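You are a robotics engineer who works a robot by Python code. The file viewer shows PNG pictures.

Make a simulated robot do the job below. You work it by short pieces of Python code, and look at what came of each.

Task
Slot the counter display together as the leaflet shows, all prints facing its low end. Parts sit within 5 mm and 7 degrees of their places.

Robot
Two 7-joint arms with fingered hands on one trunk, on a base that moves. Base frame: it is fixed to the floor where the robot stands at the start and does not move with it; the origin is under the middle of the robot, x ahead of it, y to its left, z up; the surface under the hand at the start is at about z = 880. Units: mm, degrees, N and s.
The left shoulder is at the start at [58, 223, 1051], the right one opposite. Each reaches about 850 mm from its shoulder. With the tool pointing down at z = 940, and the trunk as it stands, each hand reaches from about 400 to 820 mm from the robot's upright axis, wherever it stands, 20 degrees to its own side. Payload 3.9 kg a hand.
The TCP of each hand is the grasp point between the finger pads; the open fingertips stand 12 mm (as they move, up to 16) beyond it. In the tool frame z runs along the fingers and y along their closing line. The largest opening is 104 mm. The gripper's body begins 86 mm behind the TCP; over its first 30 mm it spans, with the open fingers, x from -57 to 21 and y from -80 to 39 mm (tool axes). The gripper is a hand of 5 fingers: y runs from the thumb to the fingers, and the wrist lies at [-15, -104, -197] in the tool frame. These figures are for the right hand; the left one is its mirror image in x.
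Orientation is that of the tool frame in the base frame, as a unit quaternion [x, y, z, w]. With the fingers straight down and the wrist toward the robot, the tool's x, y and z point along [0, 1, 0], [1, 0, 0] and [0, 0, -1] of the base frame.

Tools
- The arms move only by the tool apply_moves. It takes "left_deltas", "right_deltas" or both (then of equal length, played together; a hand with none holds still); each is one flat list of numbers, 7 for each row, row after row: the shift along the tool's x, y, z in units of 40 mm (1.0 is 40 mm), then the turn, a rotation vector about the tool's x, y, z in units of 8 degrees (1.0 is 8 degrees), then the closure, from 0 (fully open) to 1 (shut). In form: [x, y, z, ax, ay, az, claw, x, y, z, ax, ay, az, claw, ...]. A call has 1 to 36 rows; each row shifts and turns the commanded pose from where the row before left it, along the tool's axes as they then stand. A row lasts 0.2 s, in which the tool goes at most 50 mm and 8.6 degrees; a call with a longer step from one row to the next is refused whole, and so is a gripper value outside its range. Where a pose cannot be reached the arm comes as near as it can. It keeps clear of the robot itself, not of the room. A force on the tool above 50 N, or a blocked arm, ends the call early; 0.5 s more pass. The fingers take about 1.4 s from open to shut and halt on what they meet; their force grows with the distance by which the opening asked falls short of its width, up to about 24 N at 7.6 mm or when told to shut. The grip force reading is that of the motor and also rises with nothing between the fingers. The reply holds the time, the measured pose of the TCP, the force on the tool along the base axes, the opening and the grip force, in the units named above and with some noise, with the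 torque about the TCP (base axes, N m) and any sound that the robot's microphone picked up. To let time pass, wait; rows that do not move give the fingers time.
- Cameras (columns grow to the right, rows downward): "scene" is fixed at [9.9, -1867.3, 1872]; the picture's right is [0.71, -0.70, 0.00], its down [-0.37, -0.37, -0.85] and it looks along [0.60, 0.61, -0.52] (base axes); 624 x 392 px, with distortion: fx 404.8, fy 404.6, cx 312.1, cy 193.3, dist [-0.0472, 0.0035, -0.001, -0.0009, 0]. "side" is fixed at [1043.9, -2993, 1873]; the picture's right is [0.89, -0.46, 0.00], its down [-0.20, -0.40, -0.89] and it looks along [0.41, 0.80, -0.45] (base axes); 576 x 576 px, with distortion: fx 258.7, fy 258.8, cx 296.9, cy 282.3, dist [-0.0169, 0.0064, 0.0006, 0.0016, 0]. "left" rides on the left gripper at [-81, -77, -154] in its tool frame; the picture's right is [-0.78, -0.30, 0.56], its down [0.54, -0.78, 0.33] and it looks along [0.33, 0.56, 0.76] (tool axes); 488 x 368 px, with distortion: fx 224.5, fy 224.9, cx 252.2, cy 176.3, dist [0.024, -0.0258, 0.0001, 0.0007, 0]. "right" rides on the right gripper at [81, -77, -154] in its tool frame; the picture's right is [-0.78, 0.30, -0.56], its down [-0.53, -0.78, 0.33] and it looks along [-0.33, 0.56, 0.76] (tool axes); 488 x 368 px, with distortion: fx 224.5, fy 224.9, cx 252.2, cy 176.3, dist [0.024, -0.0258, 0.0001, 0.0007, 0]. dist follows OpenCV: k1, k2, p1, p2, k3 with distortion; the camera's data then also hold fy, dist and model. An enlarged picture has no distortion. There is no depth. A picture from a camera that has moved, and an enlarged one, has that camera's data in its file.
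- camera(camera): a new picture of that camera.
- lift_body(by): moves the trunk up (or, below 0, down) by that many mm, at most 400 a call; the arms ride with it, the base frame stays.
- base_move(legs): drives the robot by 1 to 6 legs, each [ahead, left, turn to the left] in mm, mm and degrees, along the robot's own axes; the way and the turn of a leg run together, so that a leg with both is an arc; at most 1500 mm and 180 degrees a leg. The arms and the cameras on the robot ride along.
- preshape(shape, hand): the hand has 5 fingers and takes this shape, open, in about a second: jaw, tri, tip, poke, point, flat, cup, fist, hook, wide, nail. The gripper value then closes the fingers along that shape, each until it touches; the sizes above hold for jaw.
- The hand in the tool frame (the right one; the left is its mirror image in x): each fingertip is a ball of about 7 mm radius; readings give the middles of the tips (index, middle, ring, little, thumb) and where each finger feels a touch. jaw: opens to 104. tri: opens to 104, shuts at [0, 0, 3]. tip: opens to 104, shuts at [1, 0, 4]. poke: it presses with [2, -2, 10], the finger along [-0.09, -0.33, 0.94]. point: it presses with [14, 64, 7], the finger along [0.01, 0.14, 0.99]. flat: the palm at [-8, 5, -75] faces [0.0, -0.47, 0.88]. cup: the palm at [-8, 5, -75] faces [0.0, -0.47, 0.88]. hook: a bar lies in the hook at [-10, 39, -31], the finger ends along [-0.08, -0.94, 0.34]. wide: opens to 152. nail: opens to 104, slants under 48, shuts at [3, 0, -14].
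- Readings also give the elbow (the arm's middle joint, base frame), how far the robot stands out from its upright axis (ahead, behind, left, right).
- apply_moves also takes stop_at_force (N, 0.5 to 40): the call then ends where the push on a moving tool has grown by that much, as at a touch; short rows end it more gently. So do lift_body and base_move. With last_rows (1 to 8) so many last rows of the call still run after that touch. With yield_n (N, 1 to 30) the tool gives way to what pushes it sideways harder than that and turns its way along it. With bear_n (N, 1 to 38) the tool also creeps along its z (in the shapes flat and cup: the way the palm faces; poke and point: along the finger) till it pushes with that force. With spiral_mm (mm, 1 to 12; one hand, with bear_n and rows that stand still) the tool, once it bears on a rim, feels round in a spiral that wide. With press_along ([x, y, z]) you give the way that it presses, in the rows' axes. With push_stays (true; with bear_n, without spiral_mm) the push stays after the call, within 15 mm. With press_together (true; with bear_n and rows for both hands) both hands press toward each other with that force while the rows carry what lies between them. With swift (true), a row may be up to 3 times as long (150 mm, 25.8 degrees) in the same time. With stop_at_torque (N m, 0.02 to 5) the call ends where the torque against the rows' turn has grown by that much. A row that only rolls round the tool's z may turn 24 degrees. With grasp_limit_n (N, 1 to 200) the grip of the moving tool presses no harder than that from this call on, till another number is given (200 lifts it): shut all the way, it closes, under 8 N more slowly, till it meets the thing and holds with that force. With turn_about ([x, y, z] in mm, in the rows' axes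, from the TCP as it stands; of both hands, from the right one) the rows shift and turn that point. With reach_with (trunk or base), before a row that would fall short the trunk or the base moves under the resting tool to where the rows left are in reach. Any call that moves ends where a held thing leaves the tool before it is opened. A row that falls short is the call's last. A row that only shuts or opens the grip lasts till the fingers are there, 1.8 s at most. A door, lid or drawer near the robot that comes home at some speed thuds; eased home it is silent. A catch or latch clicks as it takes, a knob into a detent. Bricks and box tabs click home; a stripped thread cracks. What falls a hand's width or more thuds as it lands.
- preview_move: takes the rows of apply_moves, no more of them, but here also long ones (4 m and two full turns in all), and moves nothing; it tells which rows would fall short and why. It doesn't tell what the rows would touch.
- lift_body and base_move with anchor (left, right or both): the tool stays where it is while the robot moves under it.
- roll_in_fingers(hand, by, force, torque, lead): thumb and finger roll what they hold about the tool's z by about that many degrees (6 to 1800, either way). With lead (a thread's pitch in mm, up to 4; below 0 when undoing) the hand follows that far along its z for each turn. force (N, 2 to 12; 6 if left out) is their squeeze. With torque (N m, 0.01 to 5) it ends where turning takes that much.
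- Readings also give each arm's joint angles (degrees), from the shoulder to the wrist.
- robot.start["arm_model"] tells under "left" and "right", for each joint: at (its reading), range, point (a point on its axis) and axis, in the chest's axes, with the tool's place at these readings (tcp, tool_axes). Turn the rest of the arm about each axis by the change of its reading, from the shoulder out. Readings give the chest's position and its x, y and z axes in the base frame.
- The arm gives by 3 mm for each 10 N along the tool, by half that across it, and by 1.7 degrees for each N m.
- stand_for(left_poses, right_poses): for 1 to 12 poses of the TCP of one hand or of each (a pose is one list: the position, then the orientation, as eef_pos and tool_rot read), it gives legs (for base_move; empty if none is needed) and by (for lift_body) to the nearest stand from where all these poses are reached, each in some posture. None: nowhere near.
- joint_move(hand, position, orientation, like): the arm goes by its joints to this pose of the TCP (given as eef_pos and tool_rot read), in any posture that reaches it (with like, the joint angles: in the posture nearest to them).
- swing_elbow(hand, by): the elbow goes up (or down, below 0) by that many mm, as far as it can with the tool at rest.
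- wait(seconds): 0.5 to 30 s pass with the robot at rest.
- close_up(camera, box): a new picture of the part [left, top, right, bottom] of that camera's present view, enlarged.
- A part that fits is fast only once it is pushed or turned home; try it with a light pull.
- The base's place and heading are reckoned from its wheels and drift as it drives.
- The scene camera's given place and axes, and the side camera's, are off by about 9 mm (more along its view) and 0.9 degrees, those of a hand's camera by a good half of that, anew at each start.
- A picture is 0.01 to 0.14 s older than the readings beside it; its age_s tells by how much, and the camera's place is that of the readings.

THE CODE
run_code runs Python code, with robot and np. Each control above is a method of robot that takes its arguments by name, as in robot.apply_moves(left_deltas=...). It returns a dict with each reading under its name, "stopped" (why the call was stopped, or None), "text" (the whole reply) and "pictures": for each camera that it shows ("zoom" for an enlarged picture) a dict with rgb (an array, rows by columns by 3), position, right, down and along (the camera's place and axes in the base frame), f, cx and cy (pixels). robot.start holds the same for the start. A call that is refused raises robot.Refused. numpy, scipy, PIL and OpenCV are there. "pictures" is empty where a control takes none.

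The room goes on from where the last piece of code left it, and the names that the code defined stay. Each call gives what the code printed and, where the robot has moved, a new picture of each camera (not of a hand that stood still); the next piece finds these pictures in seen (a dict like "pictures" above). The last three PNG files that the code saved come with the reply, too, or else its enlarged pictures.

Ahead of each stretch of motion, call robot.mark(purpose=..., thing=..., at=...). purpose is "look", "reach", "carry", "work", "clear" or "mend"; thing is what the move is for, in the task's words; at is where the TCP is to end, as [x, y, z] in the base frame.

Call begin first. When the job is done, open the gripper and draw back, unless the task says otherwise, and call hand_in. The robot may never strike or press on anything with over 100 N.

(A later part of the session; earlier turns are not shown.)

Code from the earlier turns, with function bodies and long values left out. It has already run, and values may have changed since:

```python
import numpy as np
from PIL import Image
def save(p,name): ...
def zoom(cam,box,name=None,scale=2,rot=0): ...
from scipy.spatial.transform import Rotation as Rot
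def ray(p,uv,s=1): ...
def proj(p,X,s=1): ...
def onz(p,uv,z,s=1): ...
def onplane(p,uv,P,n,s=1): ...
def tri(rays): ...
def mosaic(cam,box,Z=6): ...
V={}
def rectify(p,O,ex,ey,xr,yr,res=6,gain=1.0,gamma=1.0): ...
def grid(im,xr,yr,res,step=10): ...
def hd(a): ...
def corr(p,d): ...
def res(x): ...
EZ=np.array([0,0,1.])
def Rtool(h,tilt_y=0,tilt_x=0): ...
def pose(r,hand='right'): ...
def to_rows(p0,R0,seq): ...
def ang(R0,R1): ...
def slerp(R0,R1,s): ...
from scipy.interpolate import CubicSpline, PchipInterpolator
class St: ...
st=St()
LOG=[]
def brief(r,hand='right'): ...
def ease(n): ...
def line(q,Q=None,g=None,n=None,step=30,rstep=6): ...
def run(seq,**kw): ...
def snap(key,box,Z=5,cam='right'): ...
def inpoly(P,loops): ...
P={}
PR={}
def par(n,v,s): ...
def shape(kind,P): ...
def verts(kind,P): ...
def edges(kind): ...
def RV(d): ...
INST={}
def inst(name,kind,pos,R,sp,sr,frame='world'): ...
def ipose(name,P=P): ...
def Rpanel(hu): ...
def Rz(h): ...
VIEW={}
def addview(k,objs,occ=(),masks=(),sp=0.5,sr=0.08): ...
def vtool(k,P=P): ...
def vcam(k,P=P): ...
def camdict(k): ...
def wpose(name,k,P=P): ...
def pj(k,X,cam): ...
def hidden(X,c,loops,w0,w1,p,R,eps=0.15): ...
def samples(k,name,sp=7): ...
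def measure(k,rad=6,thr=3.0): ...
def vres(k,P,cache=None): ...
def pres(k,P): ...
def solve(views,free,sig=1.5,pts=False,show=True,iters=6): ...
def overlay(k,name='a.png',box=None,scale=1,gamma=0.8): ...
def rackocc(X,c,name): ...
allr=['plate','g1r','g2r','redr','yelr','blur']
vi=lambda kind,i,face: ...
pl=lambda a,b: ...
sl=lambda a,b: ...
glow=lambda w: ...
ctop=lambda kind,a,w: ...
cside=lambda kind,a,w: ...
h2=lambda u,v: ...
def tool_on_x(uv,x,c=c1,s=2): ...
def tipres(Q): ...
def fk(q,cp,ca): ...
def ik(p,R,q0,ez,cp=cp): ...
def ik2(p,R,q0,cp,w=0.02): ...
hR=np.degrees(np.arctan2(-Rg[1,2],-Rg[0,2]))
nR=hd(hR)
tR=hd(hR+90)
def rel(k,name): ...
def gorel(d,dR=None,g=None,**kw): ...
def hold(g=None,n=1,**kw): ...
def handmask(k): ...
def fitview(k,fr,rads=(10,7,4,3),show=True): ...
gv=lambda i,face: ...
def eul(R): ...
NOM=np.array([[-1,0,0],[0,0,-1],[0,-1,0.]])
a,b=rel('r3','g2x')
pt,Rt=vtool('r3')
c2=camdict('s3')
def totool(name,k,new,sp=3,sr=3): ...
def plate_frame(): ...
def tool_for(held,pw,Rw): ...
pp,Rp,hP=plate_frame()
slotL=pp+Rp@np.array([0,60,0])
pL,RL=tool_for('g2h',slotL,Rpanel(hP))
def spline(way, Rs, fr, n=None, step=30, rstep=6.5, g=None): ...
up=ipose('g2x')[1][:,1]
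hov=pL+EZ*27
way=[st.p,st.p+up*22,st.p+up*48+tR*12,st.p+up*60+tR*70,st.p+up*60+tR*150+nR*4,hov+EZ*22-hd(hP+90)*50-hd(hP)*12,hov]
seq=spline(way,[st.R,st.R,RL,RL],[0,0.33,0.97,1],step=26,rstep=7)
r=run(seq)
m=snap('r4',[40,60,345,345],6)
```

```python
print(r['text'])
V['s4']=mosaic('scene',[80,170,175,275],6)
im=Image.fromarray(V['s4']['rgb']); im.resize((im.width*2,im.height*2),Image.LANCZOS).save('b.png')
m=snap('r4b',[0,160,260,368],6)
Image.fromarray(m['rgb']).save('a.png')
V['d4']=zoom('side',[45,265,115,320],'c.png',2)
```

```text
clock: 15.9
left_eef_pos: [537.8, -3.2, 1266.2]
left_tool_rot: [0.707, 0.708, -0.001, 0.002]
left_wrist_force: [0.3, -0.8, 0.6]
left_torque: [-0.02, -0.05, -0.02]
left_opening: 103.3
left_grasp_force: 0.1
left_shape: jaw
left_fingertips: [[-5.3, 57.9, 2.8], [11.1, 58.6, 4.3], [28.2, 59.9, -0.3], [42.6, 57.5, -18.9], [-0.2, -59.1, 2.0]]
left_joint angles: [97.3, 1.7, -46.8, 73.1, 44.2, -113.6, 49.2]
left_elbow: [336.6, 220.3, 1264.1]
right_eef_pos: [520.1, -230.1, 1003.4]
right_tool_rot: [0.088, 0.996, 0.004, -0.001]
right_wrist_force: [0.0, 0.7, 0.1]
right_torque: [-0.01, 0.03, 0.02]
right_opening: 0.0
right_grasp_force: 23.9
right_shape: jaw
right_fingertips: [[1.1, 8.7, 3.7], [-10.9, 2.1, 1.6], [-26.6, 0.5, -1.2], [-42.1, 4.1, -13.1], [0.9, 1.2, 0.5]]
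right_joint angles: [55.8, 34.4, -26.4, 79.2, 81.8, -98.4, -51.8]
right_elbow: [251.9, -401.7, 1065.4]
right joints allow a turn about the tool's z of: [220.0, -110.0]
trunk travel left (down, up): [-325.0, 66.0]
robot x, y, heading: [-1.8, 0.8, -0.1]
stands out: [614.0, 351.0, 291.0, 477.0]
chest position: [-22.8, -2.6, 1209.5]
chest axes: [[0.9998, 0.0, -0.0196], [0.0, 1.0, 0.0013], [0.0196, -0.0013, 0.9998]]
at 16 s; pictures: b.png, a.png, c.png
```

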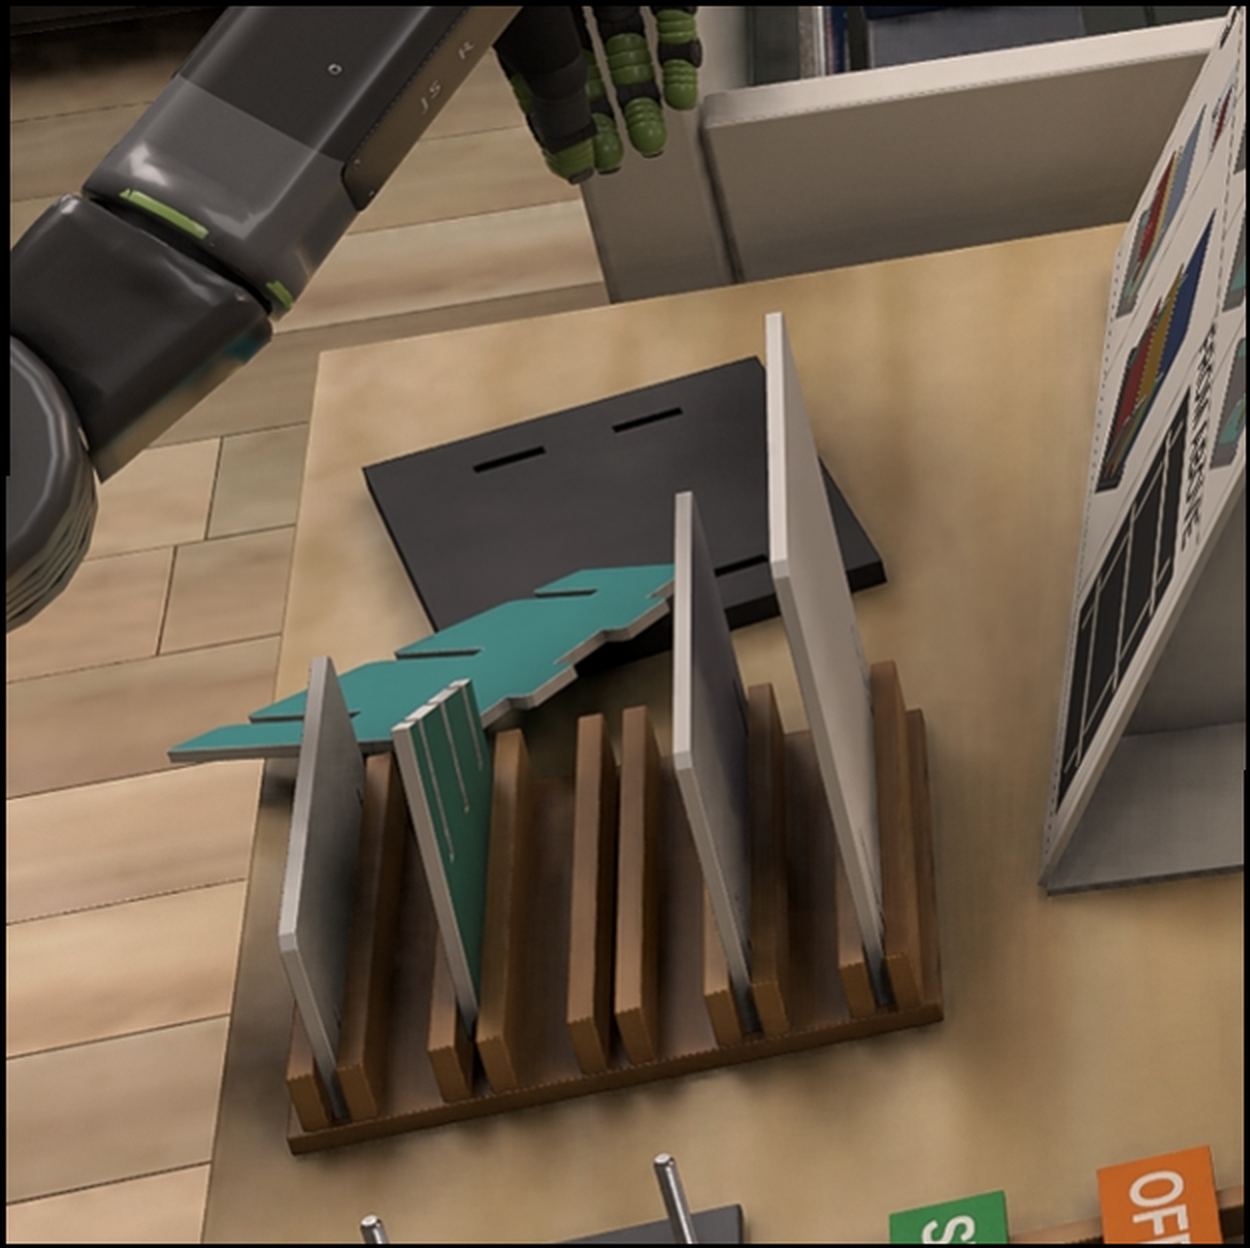

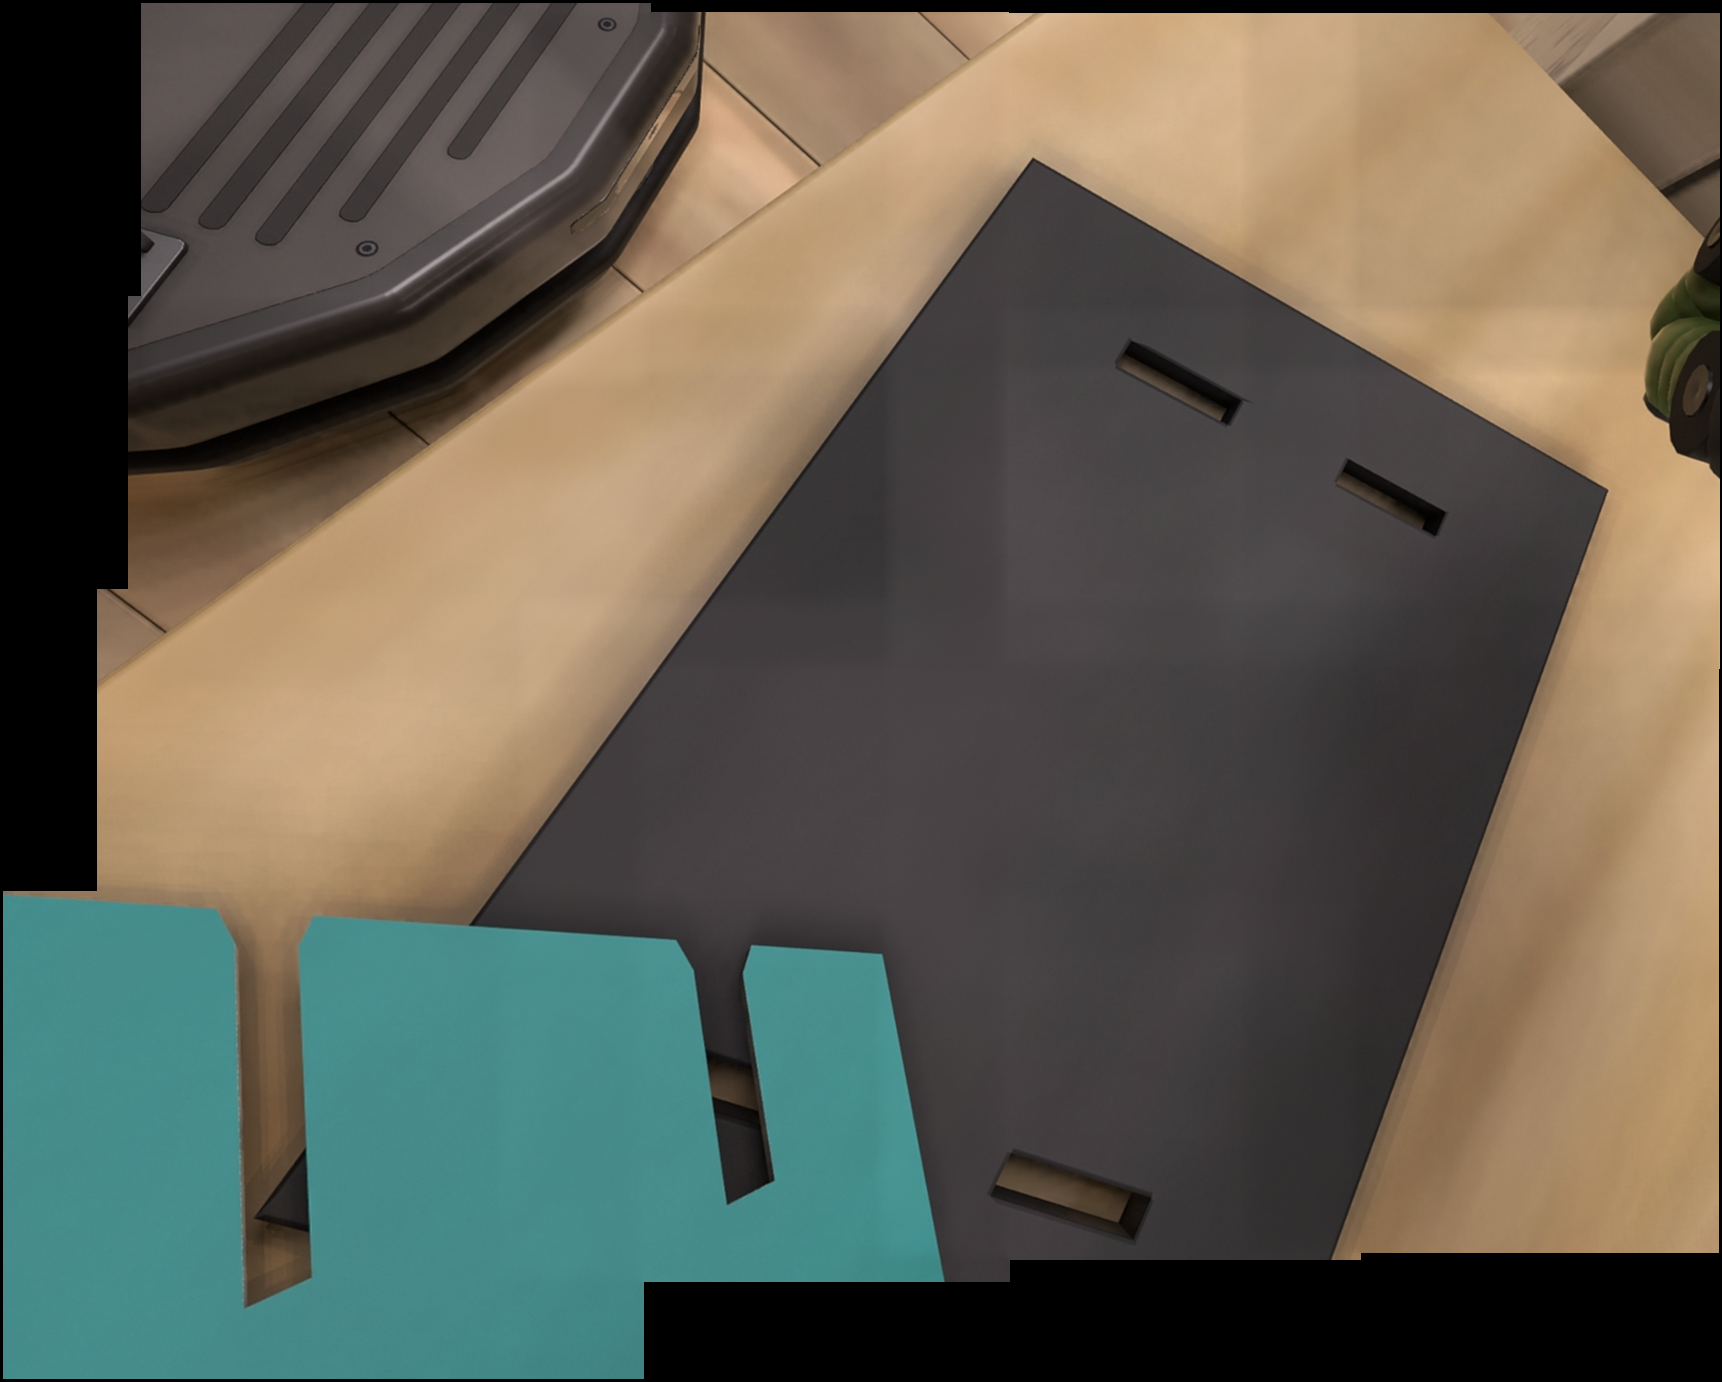

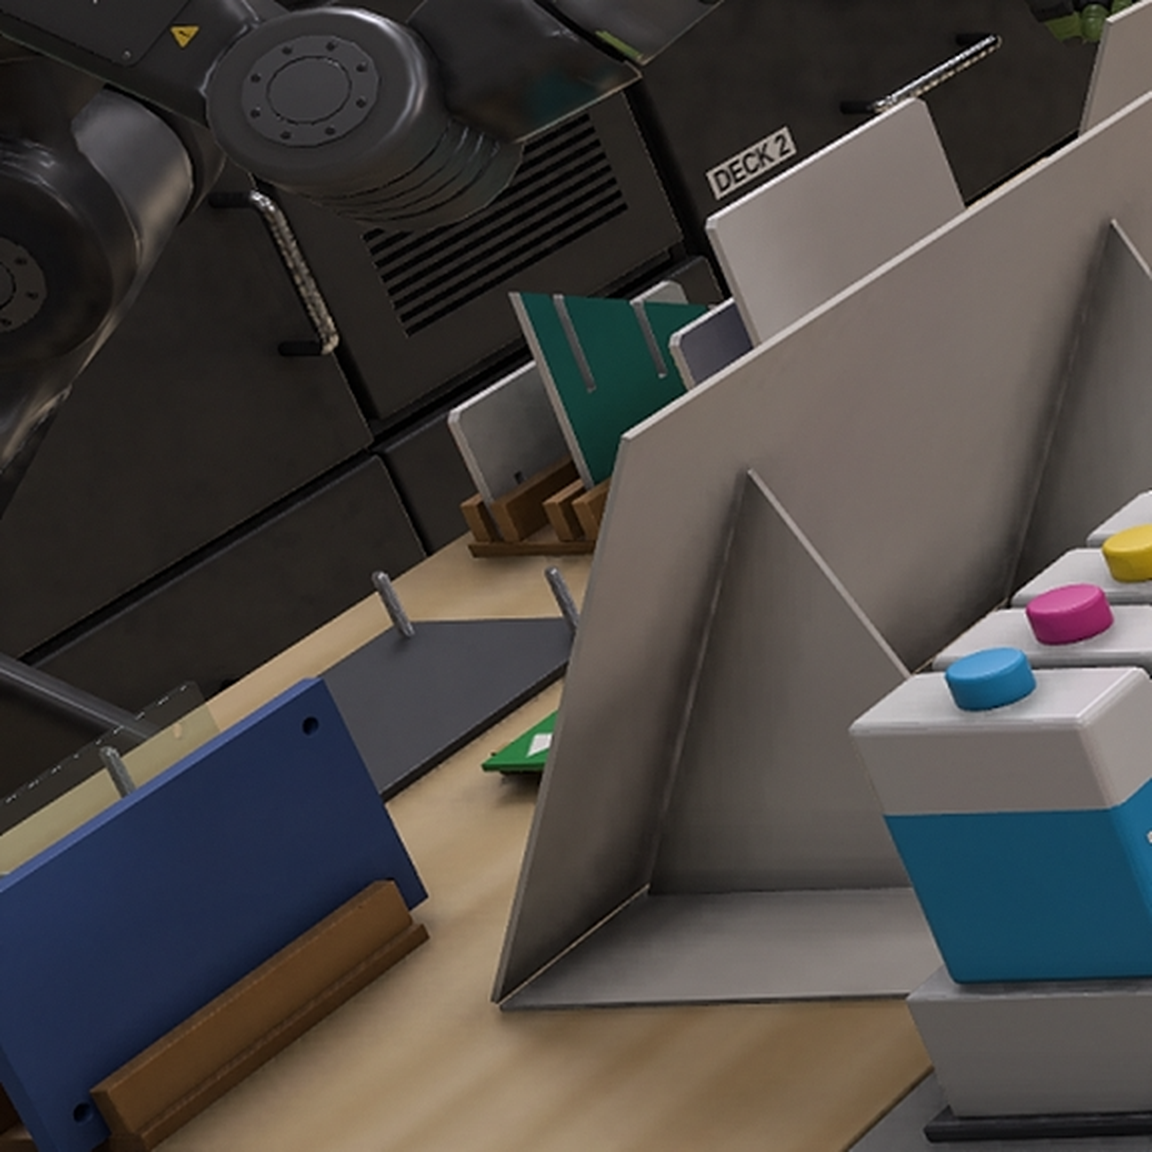

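```python
u=-tR; v=-nR
inst('g2f','green',[420,-400,900],np.column_stack([u,v,np.cross(u,v)]),30,20); print(INST['g2f'][1].round(2))
rest=['plate','g1r','redr','yelr','blur']
addview('r4',['plate','g2f'],[],[handmask('r4')],sp=1.2,sr=0.12)
addview('r4b',['plate','g2f'],[],[handmask('r4b')],sp=1.2,sr=0.12)
addview('s4',rest+['g2f'],[rackocc])
VIEW['r4b']['pts']=[('g2f',gv(i,0),uv) for i,uv in[(33,(883,955)),(30,(774,1180)),(29,(727,1204)),(24,(312,1277)),(23,(244,1308)),(32,(751,945)),(27,(676,940)),(26,(314,916)),(21,(217,909))]]+[('plate',pl(-1,1),(1033,158)),('plate',pl(1,1),(1608,490)),('plate',pl(-1,-1),(254,1218))]
VIEW['s4']['pts']=[('g2f',gv(14,0),h2(168,750)),('g2f',gv(33,0),h2(583,570))]
solve(['r4b','s4'],['g2f','v_r4b'],pts=True,iters=15)
P['v_r4']=P['v_r4b'].copy()
for rad in(8,5,4,3):
    for k in('r4','r4b','s4'): measure(k,rad if k!='s4' else min(rad,4))
    solve(['r4','r4b','s4'],['g2f','v_r4b','v_r4'],show=rad==3)
p,R=ipose('g2f'); print(p,R.round(3))
W=verts('green',P)@R.T+p
for i in(0,13,14,15,20,21,26,27,33): print(i,shape('green',P)[0][0][i],W[i],W[i+34])
overlay('s4','a.png',None,2); overlay('r4b','b.png')
```

```text
[[-0.4 -0.9  0. ]
 [-0.9  0.4  0. ]
 [-0.  -0.  -1. ]]
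r4b n 24 med 0.66 p90 1.66
s4 n 4 med 0.82 p90 1.72
g2f [423.89, -395.81, 914.03, 12.23, 12.76, 33.73] +- [0.23, 0.49, 1.86, 1.07, 1.14, 0.12]
v_r4b [-2.74, 2.67, -1.46, 0.04, 0.07, -0.04] +- [0.27, 0.3, 0.36, 0.11, 0.11, 0.07]
r4 n 291 med 0.15 p90 0.87
r4b n 406 med 0.17 p90 0.88
s4 n 238 med 0.36 p90 1.15
g2f [423.91, -396.69, 911.96, 10.4, 10.82, 33.79] +- [0.07, 0.07, 0.23, 0.2, 0.21, 0.05]
v_r4b [-2.64, 2.46, -1.71, 0.05, 0.12, -0.06] +- [0.15, 0.16, 0.09, 0.07, 0.07, 0.02]
v_r4 [-2.71, 2.4, -1.67, 0.08, 0.09, -0.04] +- [0.16, 0.18, 0.1, 0.08, 0.08, 0.03]
[ 423.9 -396.7  912. ] [[-0.9 -0.5  0. ]
 [-0.5  0.8 -0.3]
 [ 0.1 -0.2 -1. ]]
0 [-64.8   0. ] [ 479.2 -363.3  906.3] [ 479.3 -364.6  901.5]
13 [64.8  0. ] [ 368.5 -428.8  922.4] [ 368.6 -430.1  917.6]
14 [ 64.8 119.8] [ 306.2 -330.1  895.7] [ 306.3 -331.3  890.9]
15 [ 49.1 111.3] [ 324.  -329.1  895.6] [ 324.1 -330.4  890.9]
20 [ 40.7 106.8] [ 333.6 -328.6  895.6] [ 333.7 -329.8  890.8]
21 [ 4.2 87.1] [ 374.9 -326.4  895.4] [ 375.  -327.6  890.7]
26 [-4.2 82.6] [ 384.5 -325.9  895.4] [ 384.6 -327.1  890.6]
27 [-40.7  62.9] [ 425.9 -323.6  895.3] [ 425.9 -324.9  890.5]
33 [-64.8  49.9] [ 453.3 -322.2  895.2] [ 453.3 -323.4  890.4]
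at 16 s; pictures: a.png, b.png
```

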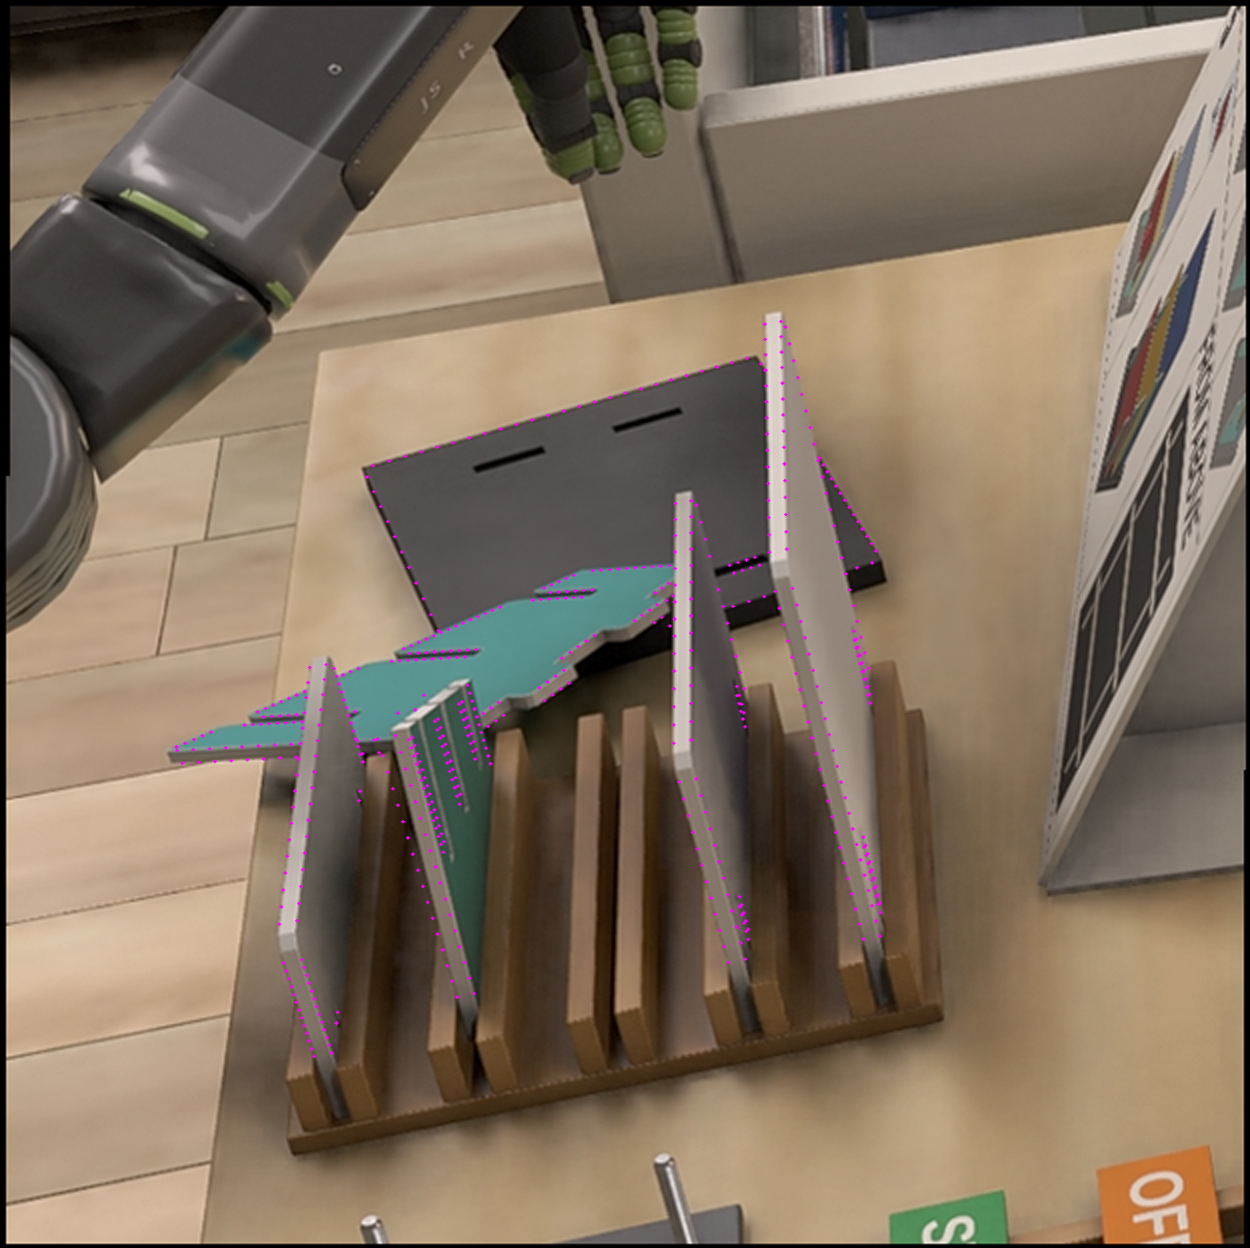

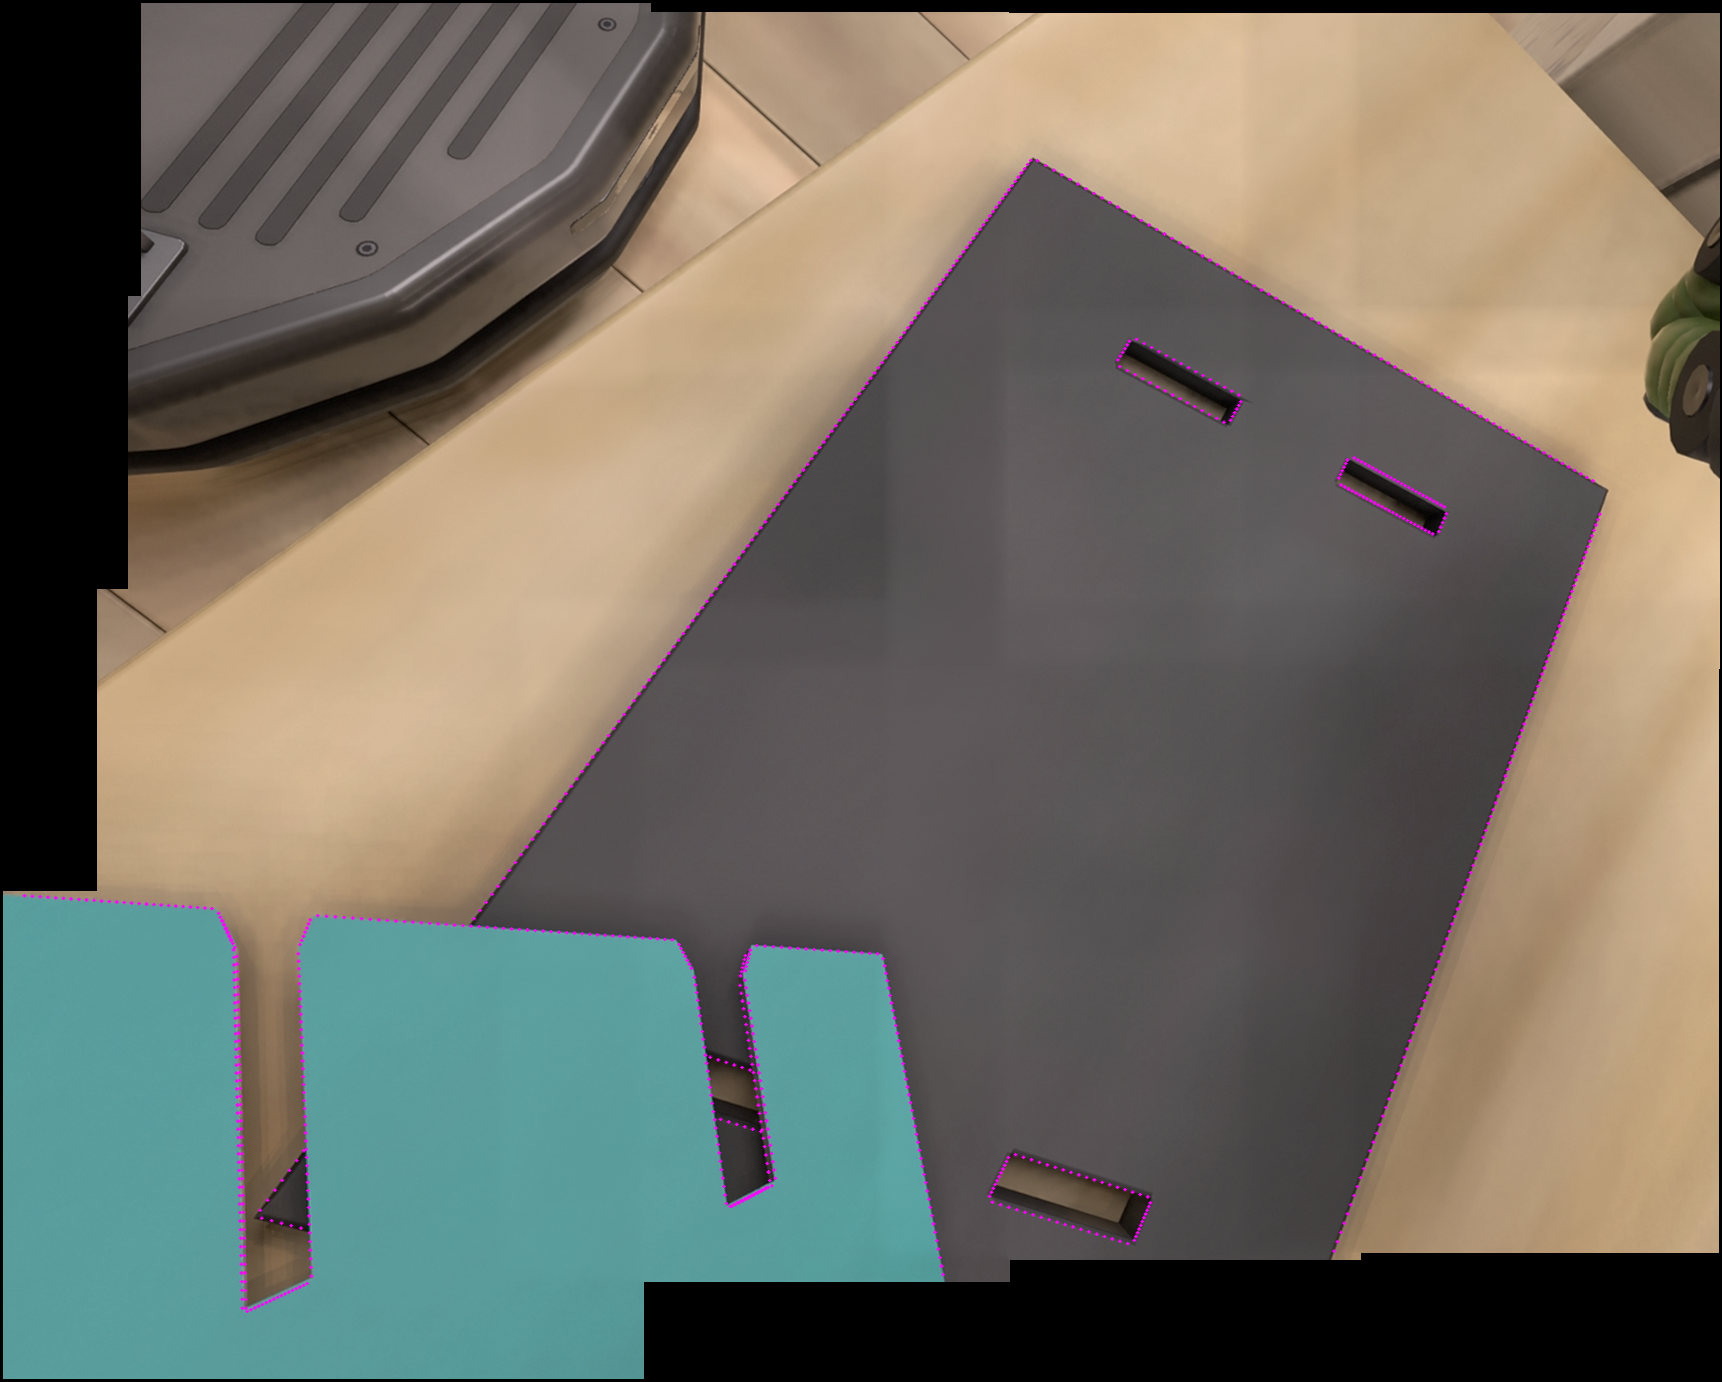

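```python
# green 1 may have been nudged: refit it in the scene picture
p,R=ipose('g1r'); inst('g1b','green',p,R,[2,2,.2],[3,1,.2])
VIEW['s4']['objs']=['plate','g1b','redr','yelr','blur','g2f']
fitview('s4',['g1b'],(5,4,3)); print(P['g1r'])
p,R=ipose('g1b')
G1=p+R@np.array([22,76,0.]); print(G1)
robot.mark(purpose='reach',thing='second green side panel in the rack',at=G1.tolist())
r=robot.preshape(shape='tri',hand='right'); st.last=r; LOG.append(r); st.g=0; brief(r); print(r['right_fingertips'])
```

```text
s4 n 246 med 0.37 p90 1.13
g1b [347.86, -497.98, 898.68, 1.63, 0.05, 0.0] +- [0.62, 1.67, 0.2, 0.39, 0.25, 0.2]
[ 346.  -496.2  898.7   -0.2    0.4    0. ]
[ 337.  -517.2  974.7]
t 16.8 stopped None | p [ 520.2 -230.  1003.1] cmd [ 518.9 -231.1 1003.8] dR [0.06, -0.17, 0.12] | F [0.0, -0.5, -0.4] T [-0.01, 0.0, 0.0] | open 96.5 grip 0.0
[[8.7, 53.5, 3.7], [-9.0, 55.5, 4.6], [-23.1, -7.8, -53.0], [-36.0, -8.5, -57.5], [-0.5, -53.8, 2.9]]
at 17 s; pictures: scene, right, side
```

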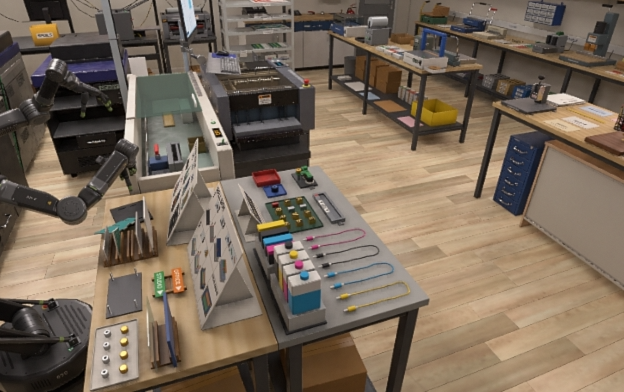

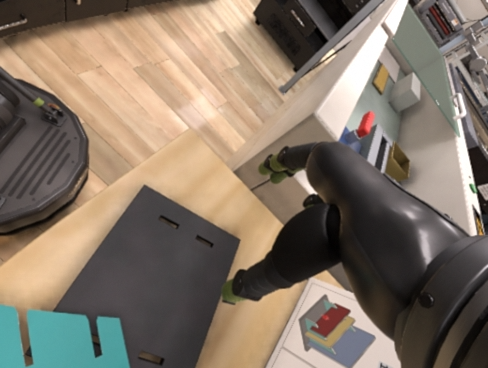

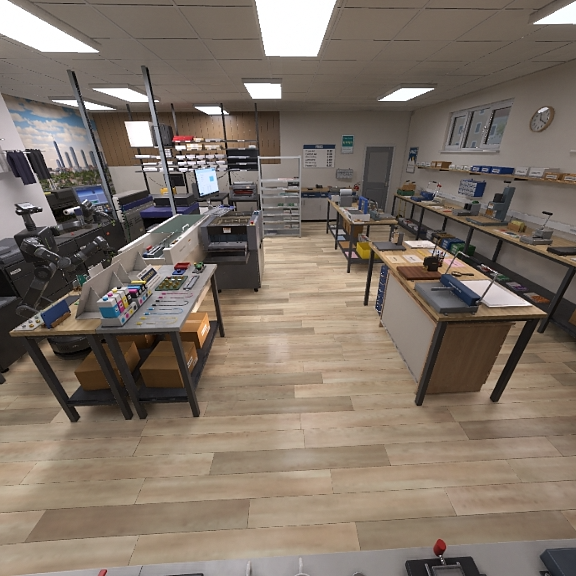

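```python
p,R=ipose('g1b')
G1=p+R@np.array([19,74,0.]); RG1=Rtool(hR,-20,0)
pre=G1+EZ*52
way=[st.p,np.array([490,-300,1040]),np.array([400,-420,1062]),pre+EZ*22+tR*18,pre]
seq=spline(way,[st.R,RG1,RG1],[0,0.9,1],step=36,rstep=8,g=([0,0.6,1],[0,0.72,0.72]))
print(len(seq),robot.preview_move(right_deltas=to_rows(st.p,st.R,seq))['text'])
for q,Q,g in seq: print(q,round(np.degrees(np.arctan2(Q[1,1],Q[0,1]))),round(g,2))
r=run(seq); print(r['right_joint angles'],r['right_fingertips'])
m=snap('r5',[0,60,345,345],5)
V['s5']=mosaic('scene',[80,170,175,275],6)
im=Image.fromarray(V['s5']['rgb']); im.resize((im.width*2,im.height*2),Image.LANCZOS).save('b.png')
Image.fromarray(m['rgb']).save('a.png')
```

```text
19 every row is in reach
right fingertips at the last pose, as now bent (base frame): [[396.0, -532.0, 1019.0], [389.0, -547.0, 1024.0], [331.0, -515.0, 1084.0], [326.0, -521.0, 1095.0], [285.0, -489.0, 1023.0]]
[ 516.5 -238.5 1008.5] 77 0.03
[ 511.6 -252.5 1017.3] 72 0.08
[ 504.9 -268.8 1026.7] 65 0.15
[ 497.5 -285.2 1034.7] 59 0.22
[ 489.2 -301.5 1040.4] 53 0.28
[ 479.6 -317.6 1044.9] 46 0.35
[ 468.7 -333.4 1049.1] 40 0.42
[ 456.9 -348.9 1052.9] 33 0.48
[ 444.4 -364.3 1056.2] 27 0.55
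[ 431.7 -379.7 1058.8] 20 0.61
[ 419.1 -395.2 1060.8] 14 0.68
[ 406.8 -410.8 1061.8] 8 0.72
[ 395.1 -426.7 1061.9] 1 0.72
[ 383.  -443.2 1060.6] -5 0.72
[ 370.7 -459.8 1058.1] -11 0.72
[ 359.2 -476.1 1054.4] -17 0.72
[ 349.4 -491.5 1049.4] -24 0.72
[ 340.7 -508.4 1035.1] -25 0.72
[ 338.3 -514.4 1024.7] -25 0.72
t 23.4 stopped None | p [ 337.4 -514.7 1025.1] cmd [ 338.3 -514.4 1024.7] dR [0.25, -0.4, 0.11] | F [0.1, -0.3, -0.5] T [0.03, -0.03, -0.02] | open 27.8 grip 0.1
[-6.5, 63.9, 26.5, 127.1, 37.4, -102.1, 28.9] [[8.0, 19.6, 2.1], [-9.6, 17.1, 2.0], [-25.3, -7.1, -57.1], [-35.6, -7.4, -63.3], [1.1, -14.0, 1.5]]
at 23 s; pictures: scene, right, side, b.png, a.png
```

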